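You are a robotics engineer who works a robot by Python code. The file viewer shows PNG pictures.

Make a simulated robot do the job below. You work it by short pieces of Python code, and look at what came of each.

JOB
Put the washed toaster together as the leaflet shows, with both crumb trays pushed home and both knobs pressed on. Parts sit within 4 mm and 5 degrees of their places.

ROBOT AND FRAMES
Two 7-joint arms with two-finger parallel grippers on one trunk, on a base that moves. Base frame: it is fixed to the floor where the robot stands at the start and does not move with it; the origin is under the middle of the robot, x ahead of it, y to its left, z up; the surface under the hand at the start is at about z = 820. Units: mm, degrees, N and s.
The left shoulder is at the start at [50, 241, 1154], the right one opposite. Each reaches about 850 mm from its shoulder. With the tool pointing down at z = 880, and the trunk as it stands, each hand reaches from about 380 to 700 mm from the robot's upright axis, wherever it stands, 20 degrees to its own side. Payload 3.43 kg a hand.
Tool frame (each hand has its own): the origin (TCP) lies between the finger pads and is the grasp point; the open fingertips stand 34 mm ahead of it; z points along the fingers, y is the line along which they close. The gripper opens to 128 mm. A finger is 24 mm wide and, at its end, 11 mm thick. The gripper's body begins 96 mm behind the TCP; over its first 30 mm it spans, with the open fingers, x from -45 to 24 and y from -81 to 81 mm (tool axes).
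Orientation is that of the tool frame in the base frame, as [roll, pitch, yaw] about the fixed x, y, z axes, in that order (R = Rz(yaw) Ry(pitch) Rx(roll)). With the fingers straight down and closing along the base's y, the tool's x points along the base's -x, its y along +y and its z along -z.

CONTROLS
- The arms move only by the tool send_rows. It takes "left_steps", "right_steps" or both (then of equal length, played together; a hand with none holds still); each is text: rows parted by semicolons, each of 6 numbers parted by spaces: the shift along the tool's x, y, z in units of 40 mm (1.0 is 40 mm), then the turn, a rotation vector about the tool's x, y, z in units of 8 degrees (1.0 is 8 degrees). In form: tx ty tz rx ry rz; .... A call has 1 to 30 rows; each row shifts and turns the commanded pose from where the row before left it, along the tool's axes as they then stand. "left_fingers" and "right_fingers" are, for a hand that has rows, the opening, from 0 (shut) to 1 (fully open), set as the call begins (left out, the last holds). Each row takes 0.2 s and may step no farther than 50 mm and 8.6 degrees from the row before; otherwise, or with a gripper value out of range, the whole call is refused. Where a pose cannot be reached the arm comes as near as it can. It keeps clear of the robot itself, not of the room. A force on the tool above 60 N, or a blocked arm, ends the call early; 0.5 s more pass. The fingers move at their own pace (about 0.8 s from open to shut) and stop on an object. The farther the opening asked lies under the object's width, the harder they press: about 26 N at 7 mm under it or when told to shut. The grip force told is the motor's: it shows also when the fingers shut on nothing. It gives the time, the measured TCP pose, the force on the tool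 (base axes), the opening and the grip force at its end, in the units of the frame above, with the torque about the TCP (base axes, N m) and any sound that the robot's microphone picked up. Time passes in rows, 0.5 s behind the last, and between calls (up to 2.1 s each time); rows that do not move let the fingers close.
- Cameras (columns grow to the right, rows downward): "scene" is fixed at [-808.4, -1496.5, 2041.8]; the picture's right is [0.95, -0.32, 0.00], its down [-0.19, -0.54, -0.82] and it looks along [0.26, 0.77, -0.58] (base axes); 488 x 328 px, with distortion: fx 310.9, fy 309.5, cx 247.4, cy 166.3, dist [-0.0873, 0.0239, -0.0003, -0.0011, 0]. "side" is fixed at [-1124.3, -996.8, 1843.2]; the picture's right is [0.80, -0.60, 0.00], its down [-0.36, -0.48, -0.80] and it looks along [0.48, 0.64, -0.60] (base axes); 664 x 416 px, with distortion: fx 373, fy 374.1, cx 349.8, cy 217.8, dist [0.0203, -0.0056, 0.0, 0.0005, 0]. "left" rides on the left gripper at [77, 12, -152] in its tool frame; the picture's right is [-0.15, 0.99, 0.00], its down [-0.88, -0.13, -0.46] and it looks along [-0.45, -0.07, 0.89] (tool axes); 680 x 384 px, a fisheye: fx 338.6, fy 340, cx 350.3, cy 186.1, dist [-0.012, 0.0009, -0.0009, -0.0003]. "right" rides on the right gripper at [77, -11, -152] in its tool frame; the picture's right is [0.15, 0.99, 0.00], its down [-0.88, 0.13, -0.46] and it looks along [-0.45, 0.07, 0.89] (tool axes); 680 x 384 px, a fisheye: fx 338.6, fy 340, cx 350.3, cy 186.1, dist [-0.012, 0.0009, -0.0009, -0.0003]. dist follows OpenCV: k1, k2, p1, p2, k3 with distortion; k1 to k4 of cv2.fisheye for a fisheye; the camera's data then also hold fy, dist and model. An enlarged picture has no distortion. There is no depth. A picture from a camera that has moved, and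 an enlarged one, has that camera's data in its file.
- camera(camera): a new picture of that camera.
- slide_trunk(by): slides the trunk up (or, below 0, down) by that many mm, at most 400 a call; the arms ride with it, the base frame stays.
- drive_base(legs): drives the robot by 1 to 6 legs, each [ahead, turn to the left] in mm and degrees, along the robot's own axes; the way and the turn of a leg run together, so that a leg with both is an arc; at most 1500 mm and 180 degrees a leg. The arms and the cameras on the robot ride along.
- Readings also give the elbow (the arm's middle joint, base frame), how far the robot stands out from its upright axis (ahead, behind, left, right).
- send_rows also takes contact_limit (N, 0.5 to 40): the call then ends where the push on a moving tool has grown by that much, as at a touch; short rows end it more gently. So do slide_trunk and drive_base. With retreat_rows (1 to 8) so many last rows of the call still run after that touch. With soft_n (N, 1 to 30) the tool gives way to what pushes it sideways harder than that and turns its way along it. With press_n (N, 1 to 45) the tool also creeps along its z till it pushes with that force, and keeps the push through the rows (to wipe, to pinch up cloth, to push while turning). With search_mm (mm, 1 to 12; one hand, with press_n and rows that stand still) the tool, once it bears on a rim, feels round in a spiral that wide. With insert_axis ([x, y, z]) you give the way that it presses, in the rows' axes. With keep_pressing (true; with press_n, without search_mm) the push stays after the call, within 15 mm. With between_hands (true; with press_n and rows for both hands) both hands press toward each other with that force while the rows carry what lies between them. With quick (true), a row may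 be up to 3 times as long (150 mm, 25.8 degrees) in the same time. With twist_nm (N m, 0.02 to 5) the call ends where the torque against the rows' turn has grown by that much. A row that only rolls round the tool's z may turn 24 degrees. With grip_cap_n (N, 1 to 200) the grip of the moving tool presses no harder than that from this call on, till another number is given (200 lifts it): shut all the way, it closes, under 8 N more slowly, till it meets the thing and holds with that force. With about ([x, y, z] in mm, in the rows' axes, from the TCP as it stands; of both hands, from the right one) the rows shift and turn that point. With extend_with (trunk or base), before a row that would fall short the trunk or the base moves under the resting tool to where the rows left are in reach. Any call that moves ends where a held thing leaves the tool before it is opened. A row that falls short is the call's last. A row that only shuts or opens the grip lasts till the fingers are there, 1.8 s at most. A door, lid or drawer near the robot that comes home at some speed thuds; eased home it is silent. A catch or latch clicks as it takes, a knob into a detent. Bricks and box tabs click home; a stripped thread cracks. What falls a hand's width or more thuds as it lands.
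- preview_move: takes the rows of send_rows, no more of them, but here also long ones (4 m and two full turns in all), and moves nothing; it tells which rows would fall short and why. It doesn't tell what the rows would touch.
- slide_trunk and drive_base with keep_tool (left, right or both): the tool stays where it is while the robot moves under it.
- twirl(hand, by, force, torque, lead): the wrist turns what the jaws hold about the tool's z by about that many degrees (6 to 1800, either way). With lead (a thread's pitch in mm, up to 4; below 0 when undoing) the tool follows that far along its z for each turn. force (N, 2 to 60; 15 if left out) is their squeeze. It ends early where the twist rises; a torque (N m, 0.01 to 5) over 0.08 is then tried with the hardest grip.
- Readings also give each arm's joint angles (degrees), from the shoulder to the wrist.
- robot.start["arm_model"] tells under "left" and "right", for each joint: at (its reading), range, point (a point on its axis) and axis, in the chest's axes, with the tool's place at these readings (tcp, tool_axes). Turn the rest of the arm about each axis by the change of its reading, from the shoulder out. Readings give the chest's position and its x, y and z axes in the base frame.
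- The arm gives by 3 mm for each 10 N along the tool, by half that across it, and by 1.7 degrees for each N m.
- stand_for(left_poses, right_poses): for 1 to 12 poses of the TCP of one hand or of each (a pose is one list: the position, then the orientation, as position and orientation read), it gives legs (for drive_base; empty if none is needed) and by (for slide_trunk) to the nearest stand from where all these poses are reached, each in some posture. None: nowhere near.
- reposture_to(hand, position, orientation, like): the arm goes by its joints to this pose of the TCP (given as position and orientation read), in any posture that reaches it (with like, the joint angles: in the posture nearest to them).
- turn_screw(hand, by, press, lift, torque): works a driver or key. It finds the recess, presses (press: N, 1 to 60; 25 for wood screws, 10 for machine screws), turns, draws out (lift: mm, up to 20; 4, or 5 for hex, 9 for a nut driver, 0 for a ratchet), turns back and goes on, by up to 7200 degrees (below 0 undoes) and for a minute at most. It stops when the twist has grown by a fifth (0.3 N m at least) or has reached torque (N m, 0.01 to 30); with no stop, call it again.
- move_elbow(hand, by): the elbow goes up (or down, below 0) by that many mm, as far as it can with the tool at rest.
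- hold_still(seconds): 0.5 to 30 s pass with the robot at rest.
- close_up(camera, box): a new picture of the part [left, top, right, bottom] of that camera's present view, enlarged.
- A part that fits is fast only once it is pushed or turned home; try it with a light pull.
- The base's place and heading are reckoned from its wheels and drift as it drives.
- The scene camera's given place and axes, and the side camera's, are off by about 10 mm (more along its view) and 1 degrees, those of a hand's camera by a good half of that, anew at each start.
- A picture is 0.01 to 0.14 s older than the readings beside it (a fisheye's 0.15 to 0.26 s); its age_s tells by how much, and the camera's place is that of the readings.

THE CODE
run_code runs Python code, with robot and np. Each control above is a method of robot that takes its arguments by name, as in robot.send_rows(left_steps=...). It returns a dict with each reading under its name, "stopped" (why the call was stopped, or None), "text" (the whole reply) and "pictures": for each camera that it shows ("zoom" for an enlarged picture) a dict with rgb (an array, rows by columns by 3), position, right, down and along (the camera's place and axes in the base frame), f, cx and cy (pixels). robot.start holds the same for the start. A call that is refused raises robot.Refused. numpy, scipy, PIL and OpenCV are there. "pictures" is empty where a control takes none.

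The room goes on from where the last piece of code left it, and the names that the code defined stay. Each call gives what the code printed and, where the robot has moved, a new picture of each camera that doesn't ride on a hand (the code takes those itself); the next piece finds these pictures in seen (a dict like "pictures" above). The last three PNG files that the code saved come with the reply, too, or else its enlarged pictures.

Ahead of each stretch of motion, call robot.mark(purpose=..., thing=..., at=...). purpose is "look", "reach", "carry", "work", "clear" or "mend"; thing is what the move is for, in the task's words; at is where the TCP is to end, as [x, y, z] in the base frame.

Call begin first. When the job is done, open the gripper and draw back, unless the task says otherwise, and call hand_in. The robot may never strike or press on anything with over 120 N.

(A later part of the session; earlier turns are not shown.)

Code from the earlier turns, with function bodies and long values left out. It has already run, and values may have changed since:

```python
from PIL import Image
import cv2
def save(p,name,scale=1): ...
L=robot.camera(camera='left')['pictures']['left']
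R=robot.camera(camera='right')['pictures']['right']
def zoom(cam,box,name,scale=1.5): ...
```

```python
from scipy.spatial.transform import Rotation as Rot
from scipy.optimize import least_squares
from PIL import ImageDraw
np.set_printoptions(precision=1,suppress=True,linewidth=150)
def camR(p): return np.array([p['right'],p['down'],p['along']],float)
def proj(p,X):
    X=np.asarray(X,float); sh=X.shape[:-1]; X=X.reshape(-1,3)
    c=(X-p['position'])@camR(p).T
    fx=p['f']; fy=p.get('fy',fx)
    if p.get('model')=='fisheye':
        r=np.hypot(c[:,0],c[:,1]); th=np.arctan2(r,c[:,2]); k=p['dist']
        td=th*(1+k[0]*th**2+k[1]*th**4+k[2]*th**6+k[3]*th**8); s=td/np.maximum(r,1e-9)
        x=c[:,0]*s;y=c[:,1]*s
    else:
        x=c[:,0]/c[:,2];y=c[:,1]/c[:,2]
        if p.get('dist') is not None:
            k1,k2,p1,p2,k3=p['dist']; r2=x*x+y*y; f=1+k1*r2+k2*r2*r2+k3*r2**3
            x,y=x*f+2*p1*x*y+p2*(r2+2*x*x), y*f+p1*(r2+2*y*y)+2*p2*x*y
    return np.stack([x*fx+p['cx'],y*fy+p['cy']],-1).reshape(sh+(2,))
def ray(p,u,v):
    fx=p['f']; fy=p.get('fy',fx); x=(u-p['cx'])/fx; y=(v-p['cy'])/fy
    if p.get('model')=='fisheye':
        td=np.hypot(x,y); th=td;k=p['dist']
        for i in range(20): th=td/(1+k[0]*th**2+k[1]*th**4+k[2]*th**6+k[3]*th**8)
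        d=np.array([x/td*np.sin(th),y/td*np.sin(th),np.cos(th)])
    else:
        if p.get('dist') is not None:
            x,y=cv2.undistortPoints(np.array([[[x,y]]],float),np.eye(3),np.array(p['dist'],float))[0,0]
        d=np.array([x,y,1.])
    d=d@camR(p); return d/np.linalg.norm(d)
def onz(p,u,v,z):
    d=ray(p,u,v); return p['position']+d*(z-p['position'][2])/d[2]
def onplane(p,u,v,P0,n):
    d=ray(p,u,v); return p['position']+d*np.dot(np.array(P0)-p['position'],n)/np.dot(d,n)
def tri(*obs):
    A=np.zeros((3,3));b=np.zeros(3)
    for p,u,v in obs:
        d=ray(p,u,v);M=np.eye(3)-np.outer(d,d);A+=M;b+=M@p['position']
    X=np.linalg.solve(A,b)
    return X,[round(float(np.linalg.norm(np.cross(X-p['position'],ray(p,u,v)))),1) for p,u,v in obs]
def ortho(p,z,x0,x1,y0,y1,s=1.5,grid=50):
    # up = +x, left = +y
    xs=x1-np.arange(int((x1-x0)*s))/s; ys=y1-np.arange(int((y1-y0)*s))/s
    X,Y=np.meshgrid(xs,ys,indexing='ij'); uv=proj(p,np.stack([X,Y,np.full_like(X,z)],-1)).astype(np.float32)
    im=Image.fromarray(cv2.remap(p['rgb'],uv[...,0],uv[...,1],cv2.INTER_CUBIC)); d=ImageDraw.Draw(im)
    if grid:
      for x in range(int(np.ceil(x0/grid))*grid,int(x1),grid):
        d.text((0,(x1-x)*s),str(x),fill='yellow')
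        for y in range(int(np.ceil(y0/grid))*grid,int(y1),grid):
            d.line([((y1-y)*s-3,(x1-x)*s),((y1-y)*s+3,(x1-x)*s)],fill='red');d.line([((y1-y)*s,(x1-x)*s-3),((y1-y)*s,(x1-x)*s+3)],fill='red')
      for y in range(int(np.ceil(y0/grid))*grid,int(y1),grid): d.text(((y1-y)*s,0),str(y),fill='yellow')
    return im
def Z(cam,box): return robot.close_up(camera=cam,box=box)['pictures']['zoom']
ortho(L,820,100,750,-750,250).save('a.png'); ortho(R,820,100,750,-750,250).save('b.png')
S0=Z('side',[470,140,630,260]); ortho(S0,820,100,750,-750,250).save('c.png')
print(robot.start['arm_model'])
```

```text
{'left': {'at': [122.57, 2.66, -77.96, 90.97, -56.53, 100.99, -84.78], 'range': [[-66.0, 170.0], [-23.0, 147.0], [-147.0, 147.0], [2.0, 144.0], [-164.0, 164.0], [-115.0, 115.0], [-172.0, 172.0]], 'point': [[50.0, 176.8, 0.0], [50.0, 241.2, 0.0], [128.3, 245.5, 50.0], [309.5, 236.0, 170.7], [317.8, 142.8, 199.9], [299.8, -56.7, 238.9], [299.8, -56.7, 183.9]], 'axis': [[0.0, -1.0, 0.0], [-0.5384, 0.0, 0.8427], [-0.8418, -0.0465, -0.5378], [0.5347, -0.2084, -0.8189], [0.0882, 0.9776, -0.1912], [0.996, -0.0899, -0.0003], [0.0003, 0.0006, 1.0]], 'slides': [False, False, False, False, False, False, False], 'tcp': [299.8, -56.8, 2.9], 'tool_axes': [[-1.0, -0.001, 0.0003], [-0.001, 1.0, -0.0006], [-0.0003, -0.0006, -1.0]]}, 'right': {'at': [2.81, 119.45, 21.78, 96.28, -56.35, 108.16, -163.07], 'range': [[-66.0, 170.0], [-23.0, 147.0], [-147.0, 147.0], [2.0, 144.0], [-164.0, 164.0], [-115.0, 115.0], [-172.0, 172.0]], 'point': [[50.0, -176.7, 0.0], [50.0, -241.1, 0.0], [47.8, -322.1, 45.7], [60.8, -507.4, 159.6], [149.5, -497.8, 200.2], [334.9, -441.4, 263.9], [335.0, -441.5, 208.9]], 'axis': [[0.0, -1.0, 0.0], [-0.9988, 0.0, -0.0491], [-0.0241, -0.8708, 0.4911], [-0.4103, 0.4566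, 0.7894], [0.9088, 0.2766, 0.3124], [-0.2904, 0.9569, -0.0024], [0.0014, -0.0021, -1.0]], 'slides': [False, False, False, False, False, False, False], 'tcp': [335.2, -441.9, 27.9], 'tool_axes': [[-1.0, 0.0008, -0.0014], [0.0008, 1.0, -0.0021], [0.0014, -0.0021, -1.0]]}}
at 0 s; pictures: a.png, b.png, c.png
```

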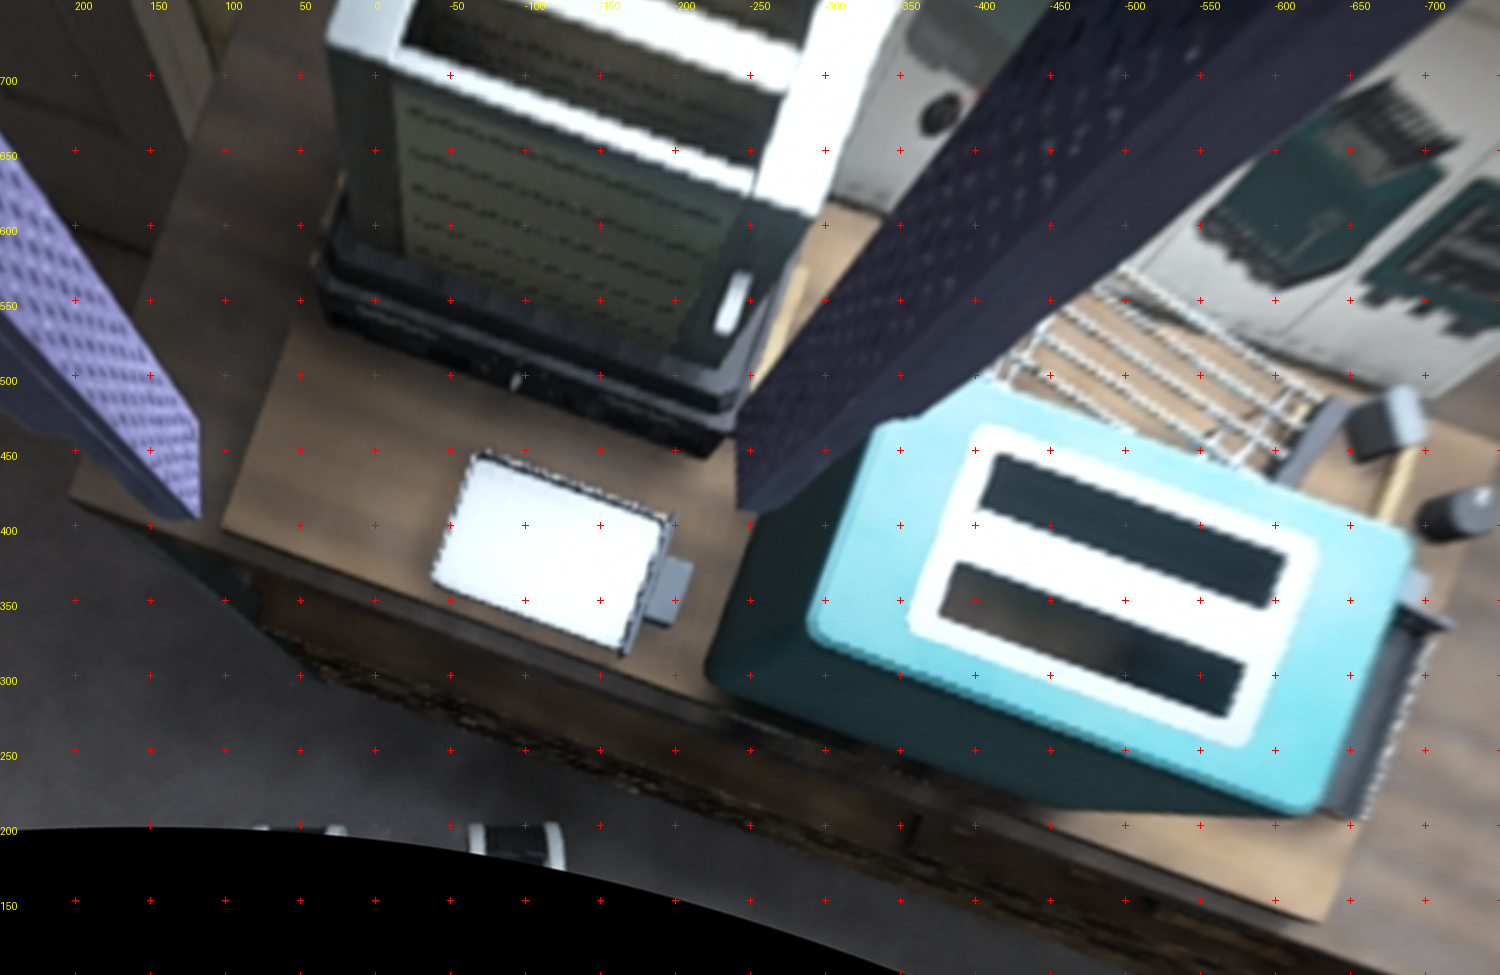

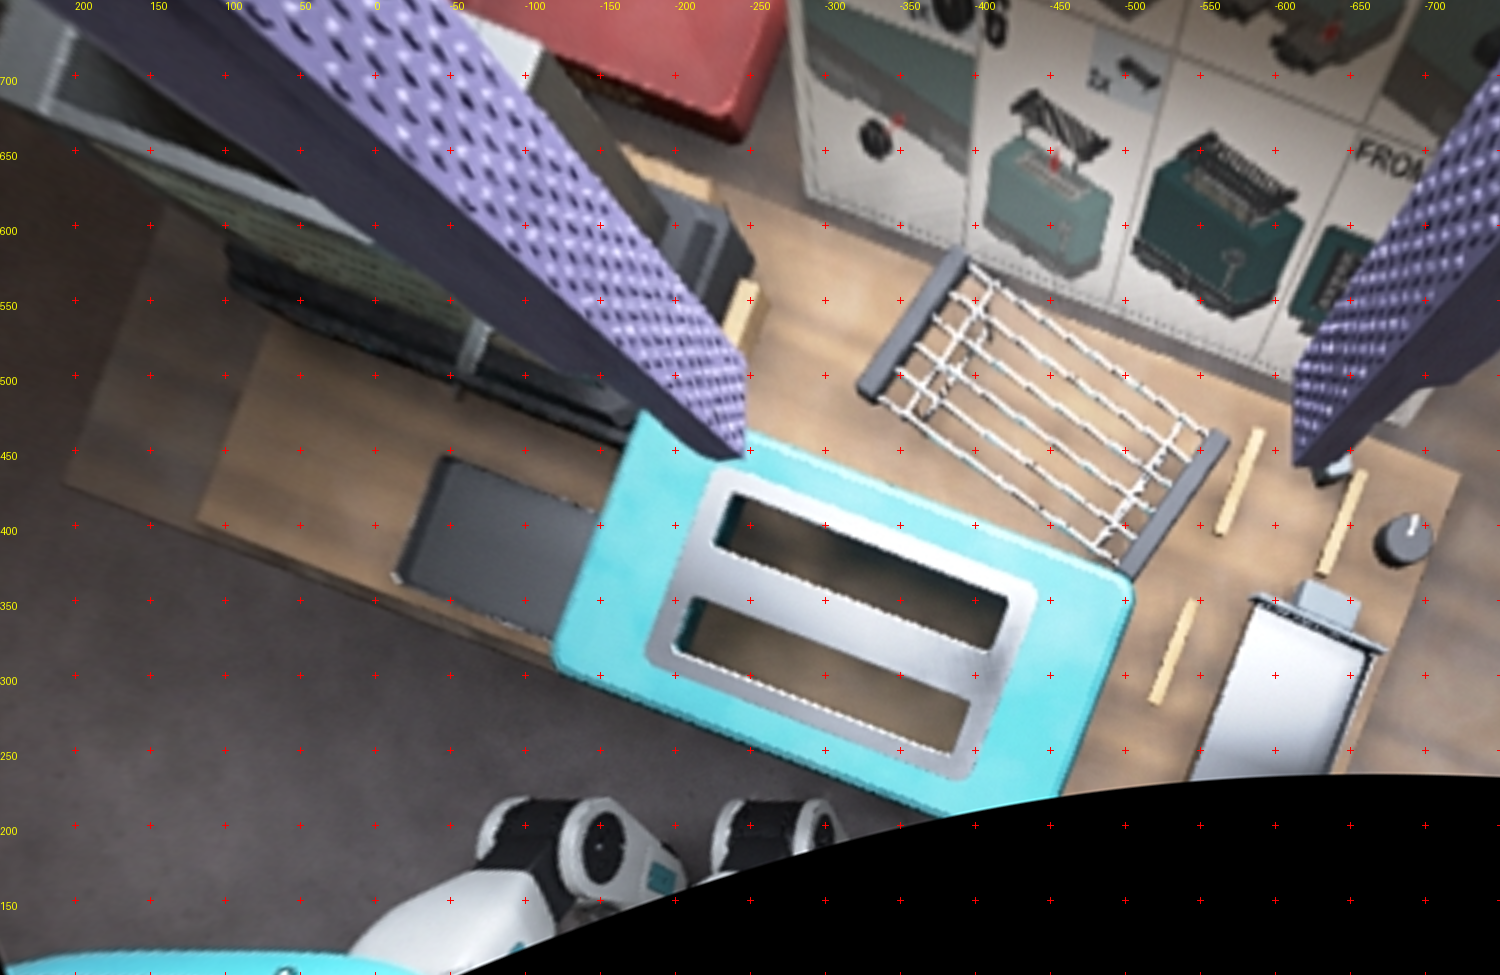

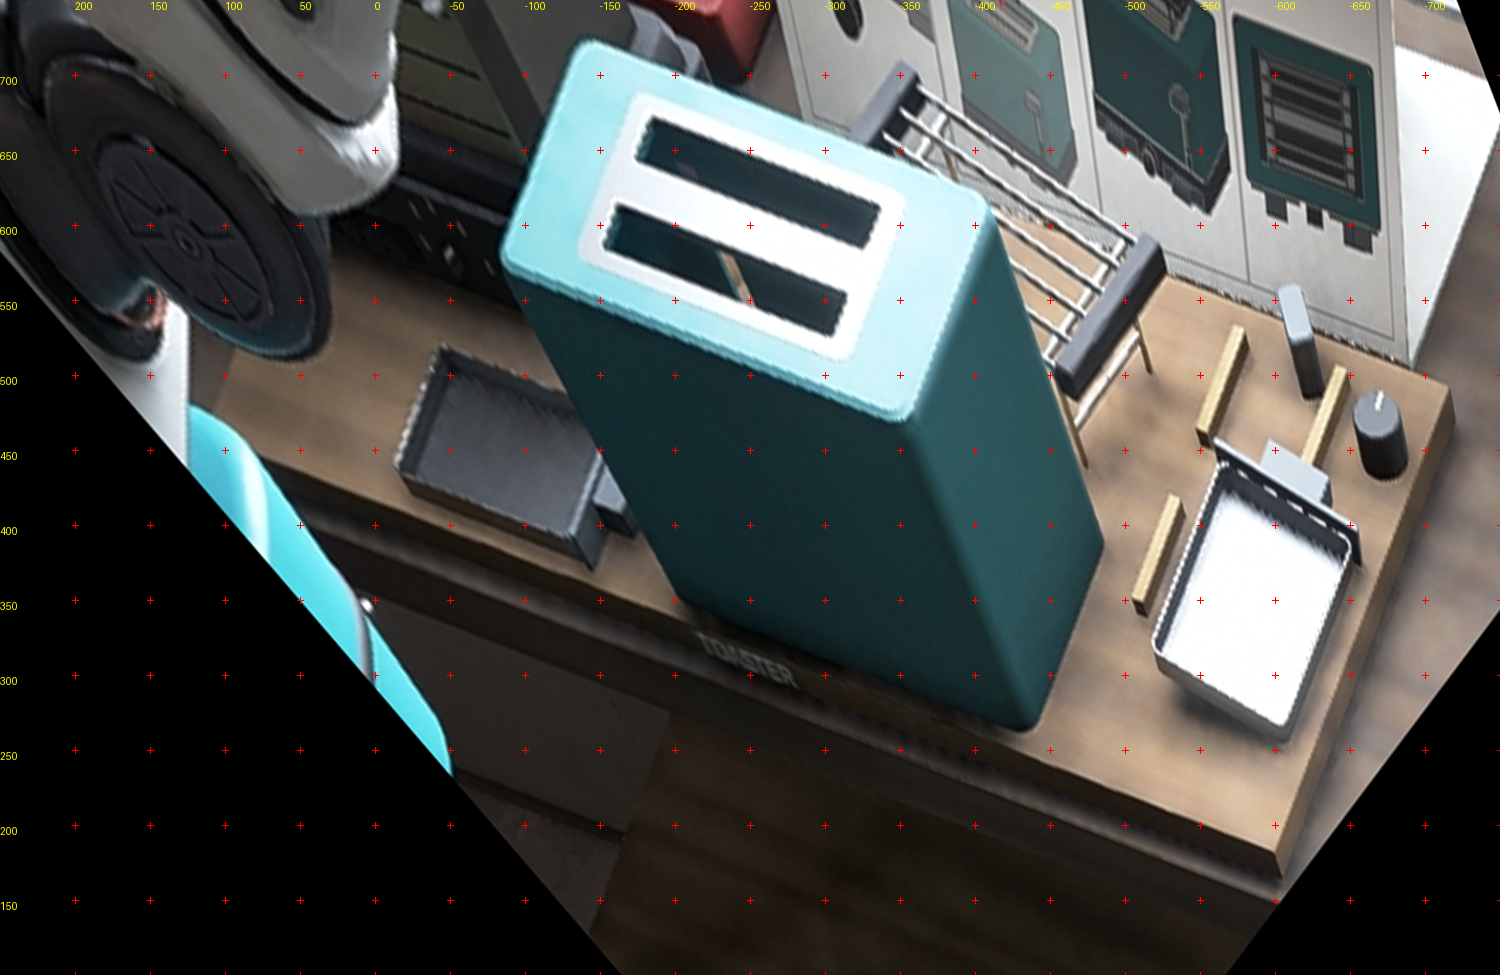

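```python
PICS={}
state=dict(robot.start)
def pose(h,st=None):
    st=st or state
    return np.array(st[h+'_position'],float), Rot.from_euler('xyz',st[h+'_orientation'],degrees=True).as_matrix()
def shot(name,cam,box=None,file=None,scale=2):
    r=robot.close_up(camera=cam,box=[int(round(b)) for b in box]) if box is not None else robot.camera(camera=cam)
    p=dict(r['pictures']['zoom' if box is not None else cam]); p['cam']=cam; p['scale']=scale
    if cam in('left','right'): p['tool']=pose(cam)
    PICS[name]=p
    if file: save(p,file,scale)
    return p
shot('L1','left',[40,60,260,230],'a.png')
shot('R1','right',[290,0,560,200],'b.png')
shot('R2','right',[170,0,330,160],'c.png')
for k in ['L1','R1','R2']: print(PICS[k]['rgb'].shape,{a:b for a,b in PICS[k].items() if a not in('rgb','tool')})
```

```text
(680, 680, 3) {'position': array([ 222.8,  -44.8, 1308.5]), 'right': array([ 0.1,  1. , -0. ]), 'down': array([ 0.9, -0.1,  0.5]), 'along': array([ 0.5, -0.1, -0.9]), 'f': 580.3, 'cx': 839.3, 'cy': 454.8, 'age_s': 0.218, 'cam': 'left', 'scale': 2}
(680, 680, 3) {'position': array([ 258.3, -453.4, 1334.1]), 'right': array([-0.1,  1. , -0. ]), 'down': array([0.9, 0.1, 0.5]), 'along': array([ 0.5,  0.1, -0.9]), 'f': 662.4, 'cx': 133.6, 'cy': 565.6, 'age_s': 0.228, 'cam': 'right', 'scale': 2}
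(680, 680, 3) {'position': array([ 258.3, -453.4, 1334.1]), 'right': array([-0.1,  1. , -0. ]), 'down': array([0.9, 0.1, 0.5]), 'along': array([ 0.5,  0.1, -0.9]), 'f': 1102.9, 'cx': 745.2, 'cy': 764.6, 'age_s': 0.228, 'cam': 'right', 'scale': 2}
at 0 s; pictures: a.png, b.png, c.png
```

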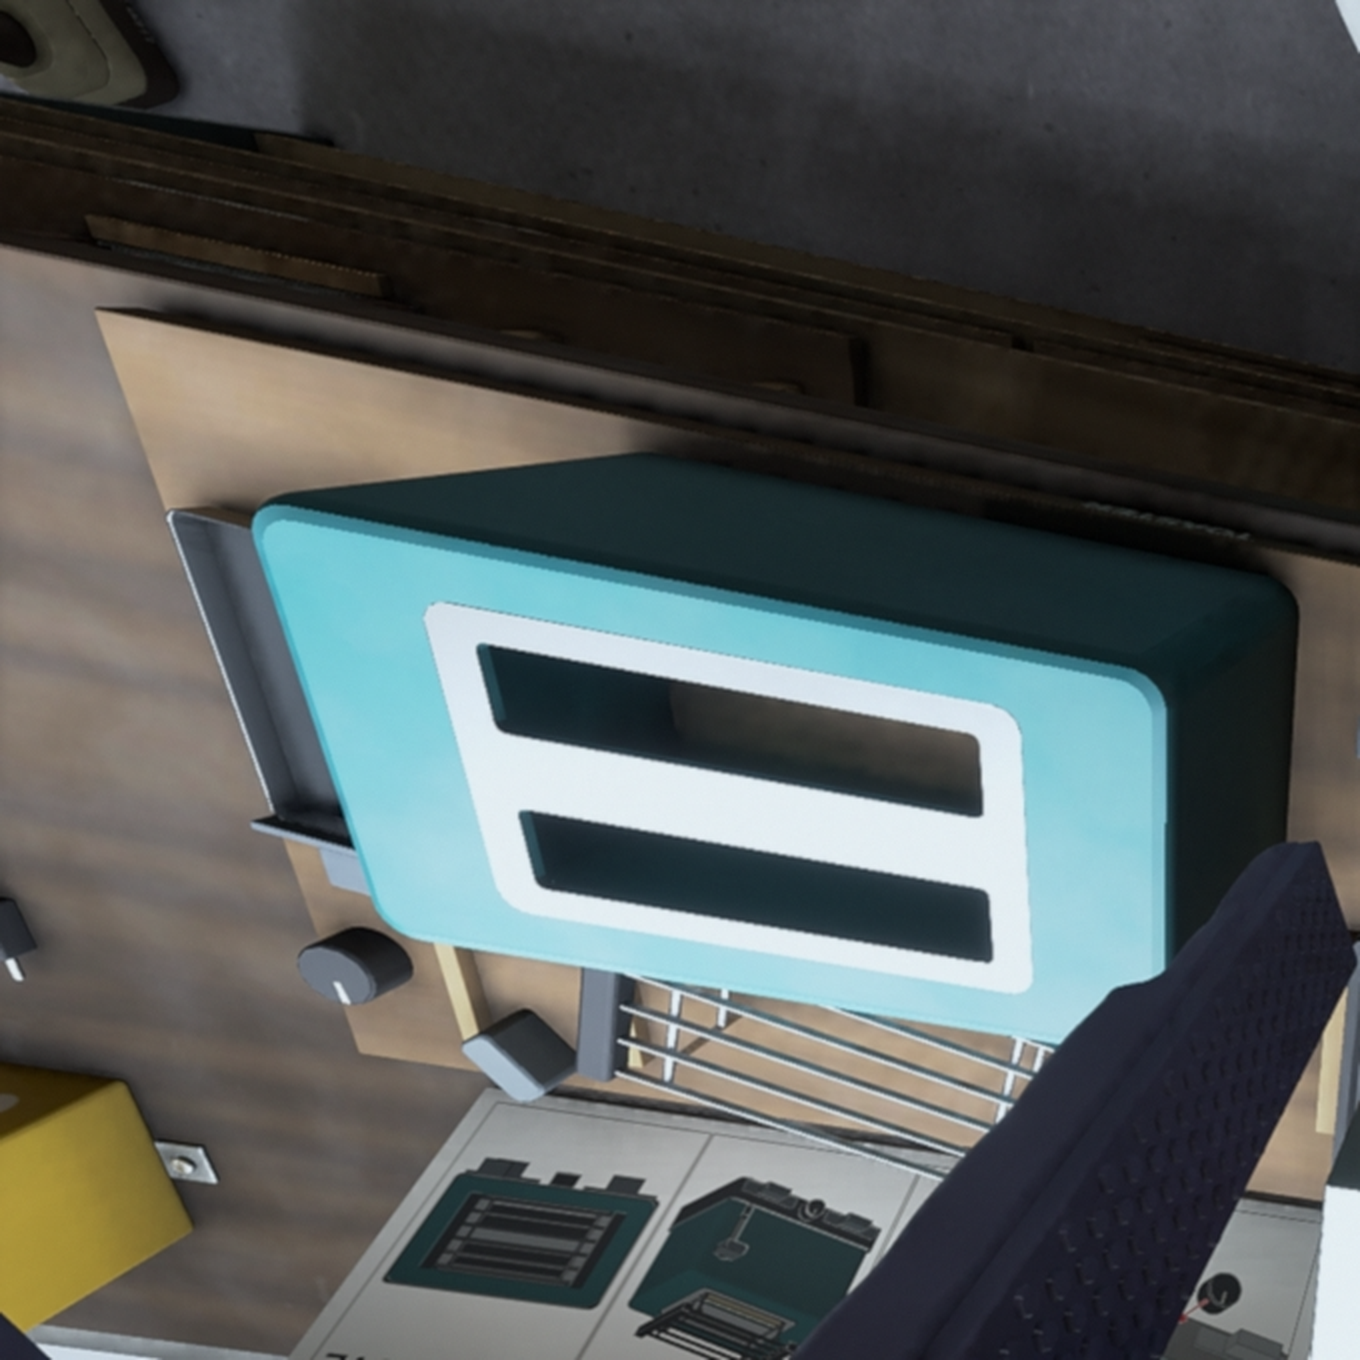

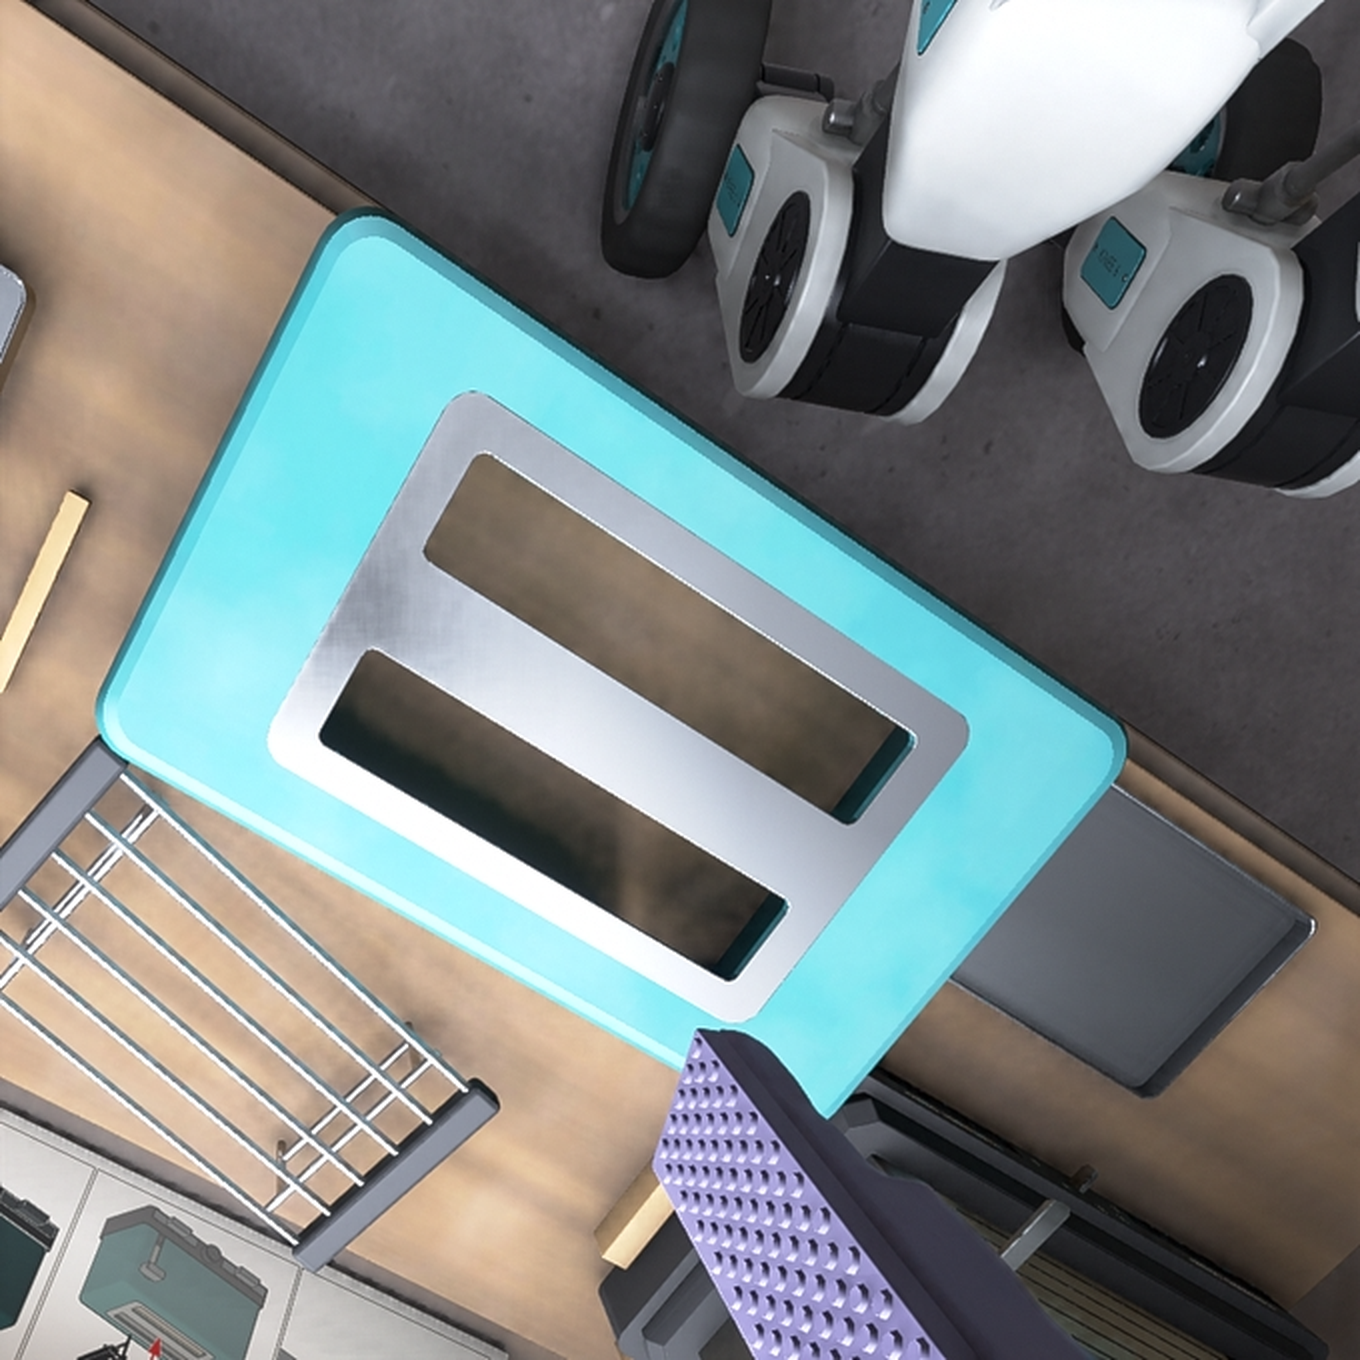

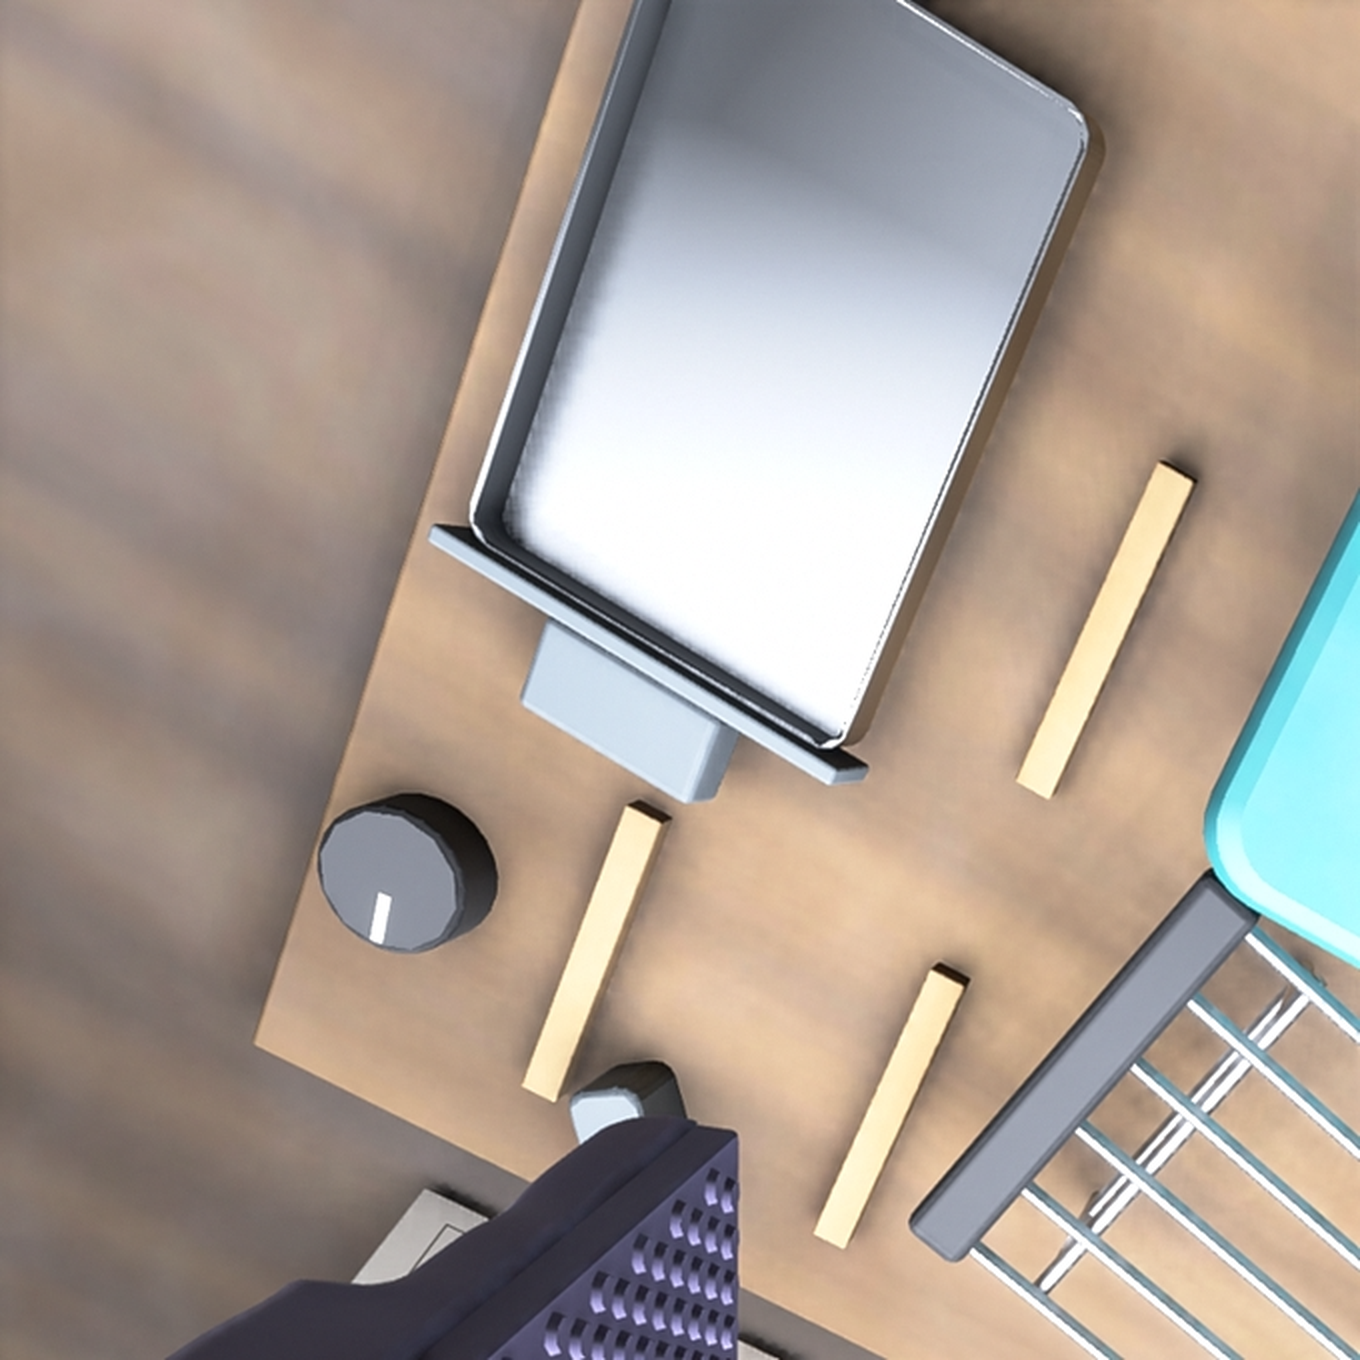

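```python
shot('S1','side',[490,160,630,255],'a.png',2)
shot('C1','scene',[335,140,430,235],'b.png',3)
shot('L2','left',[240,80,470,330],'c.png')
```

```text
at 0 s; pictures: a.png, b.png, c.png
```

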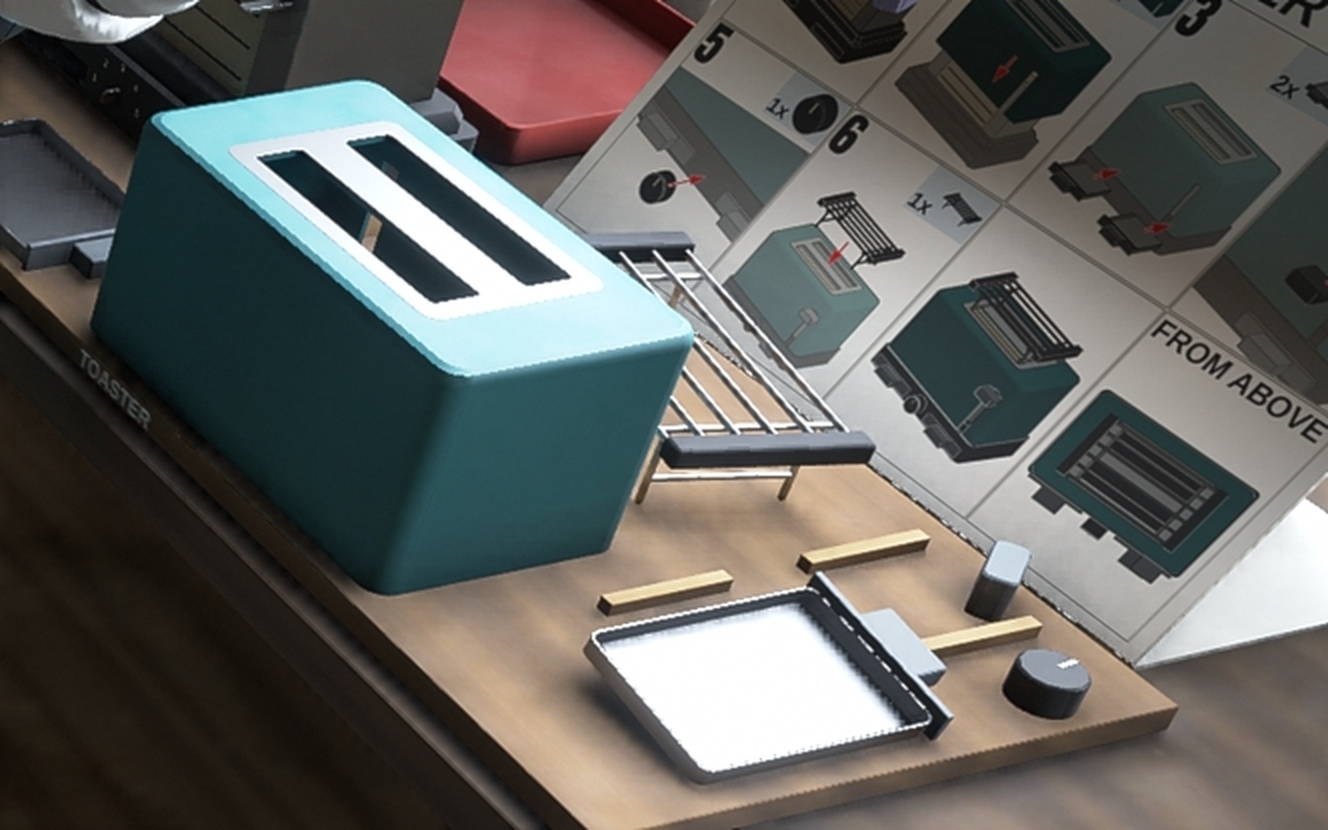

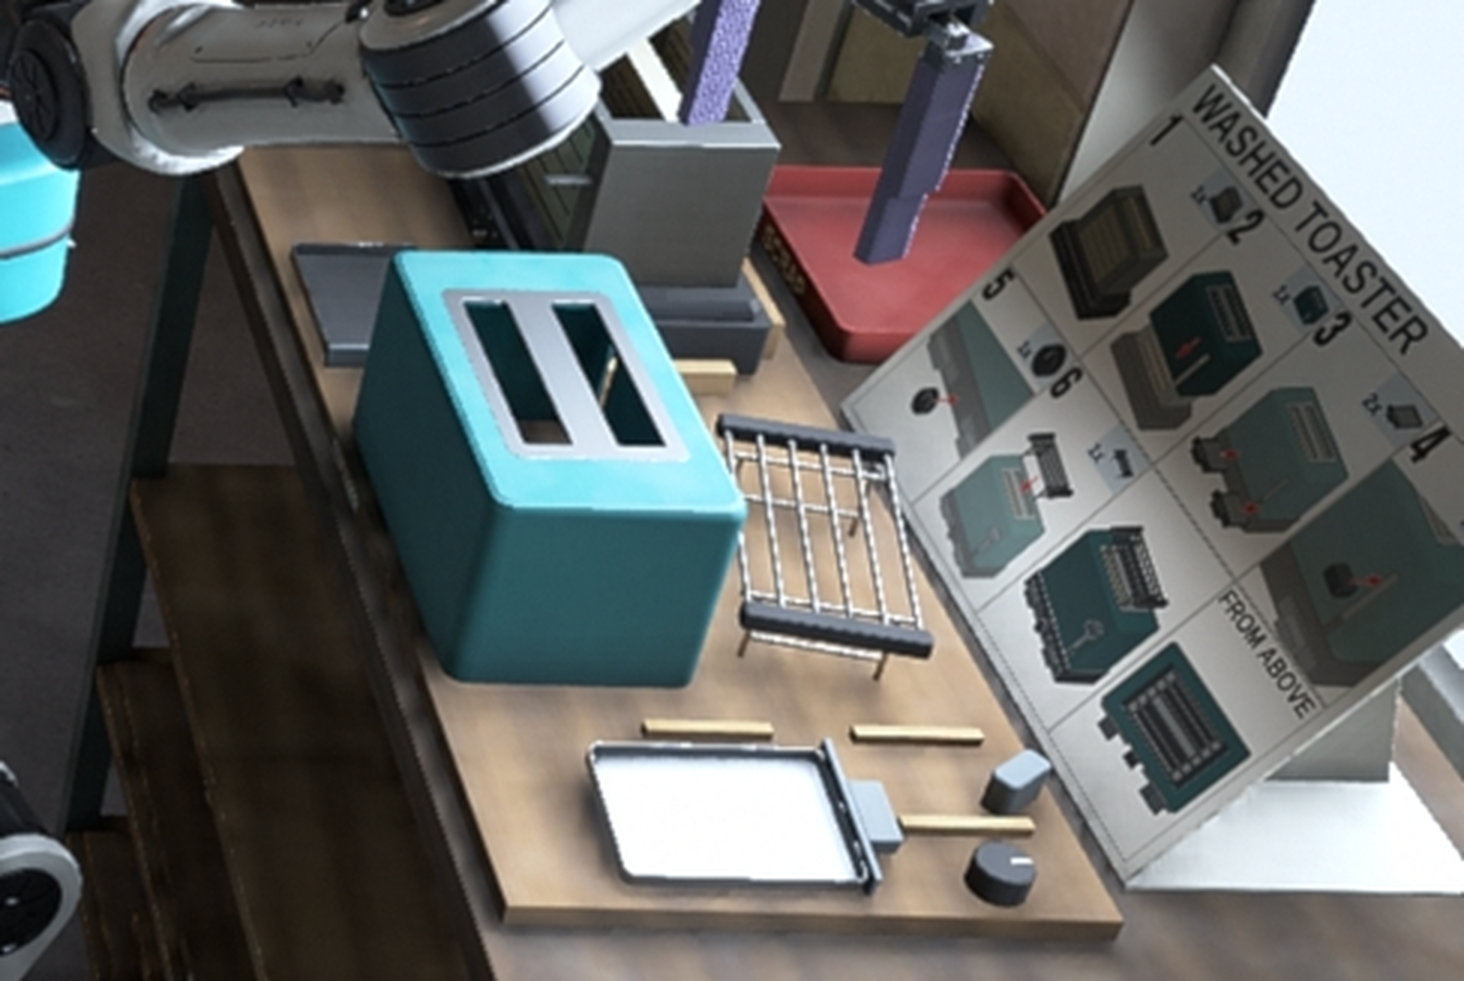

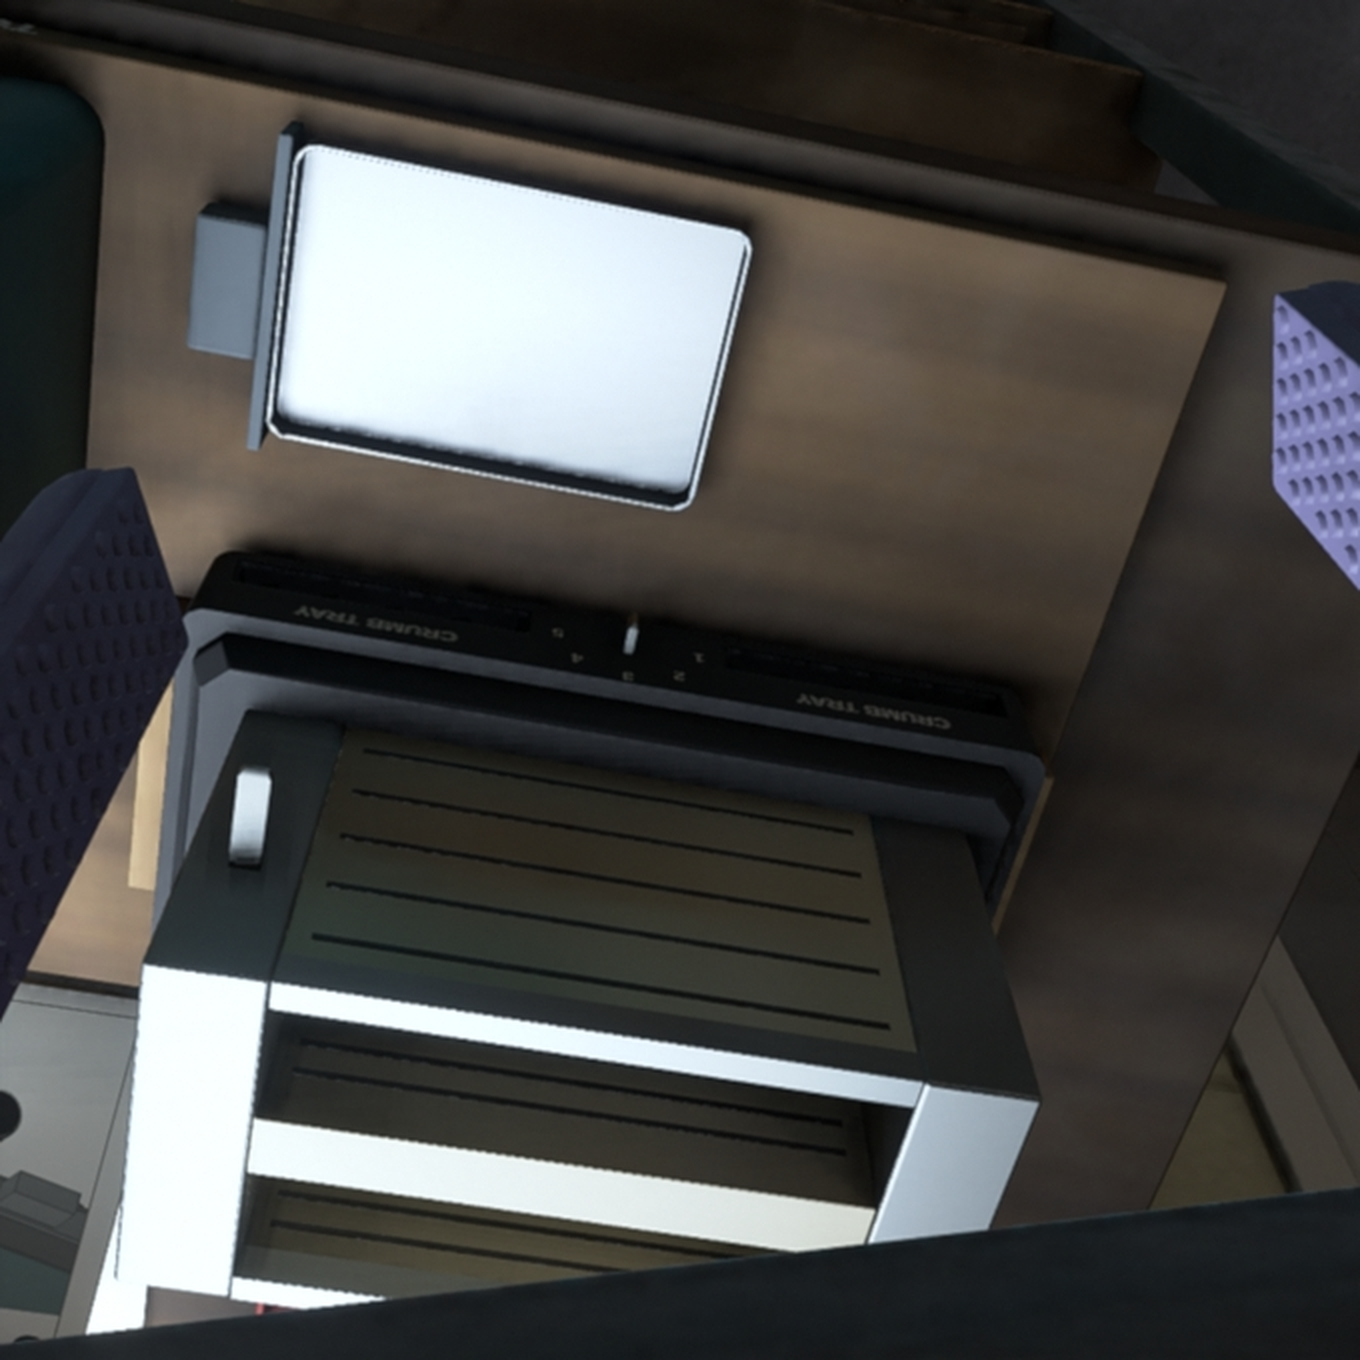

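```python
shot('R3','right',[190,90,500,330],'a.png')
shot('R4','right',[470,130,640,310],'b.png')
shot('C2','scene',[340,125,405,175],'c.png',3)
```

```text
at 0 s; pictures: a.png, b.png, c.png
```

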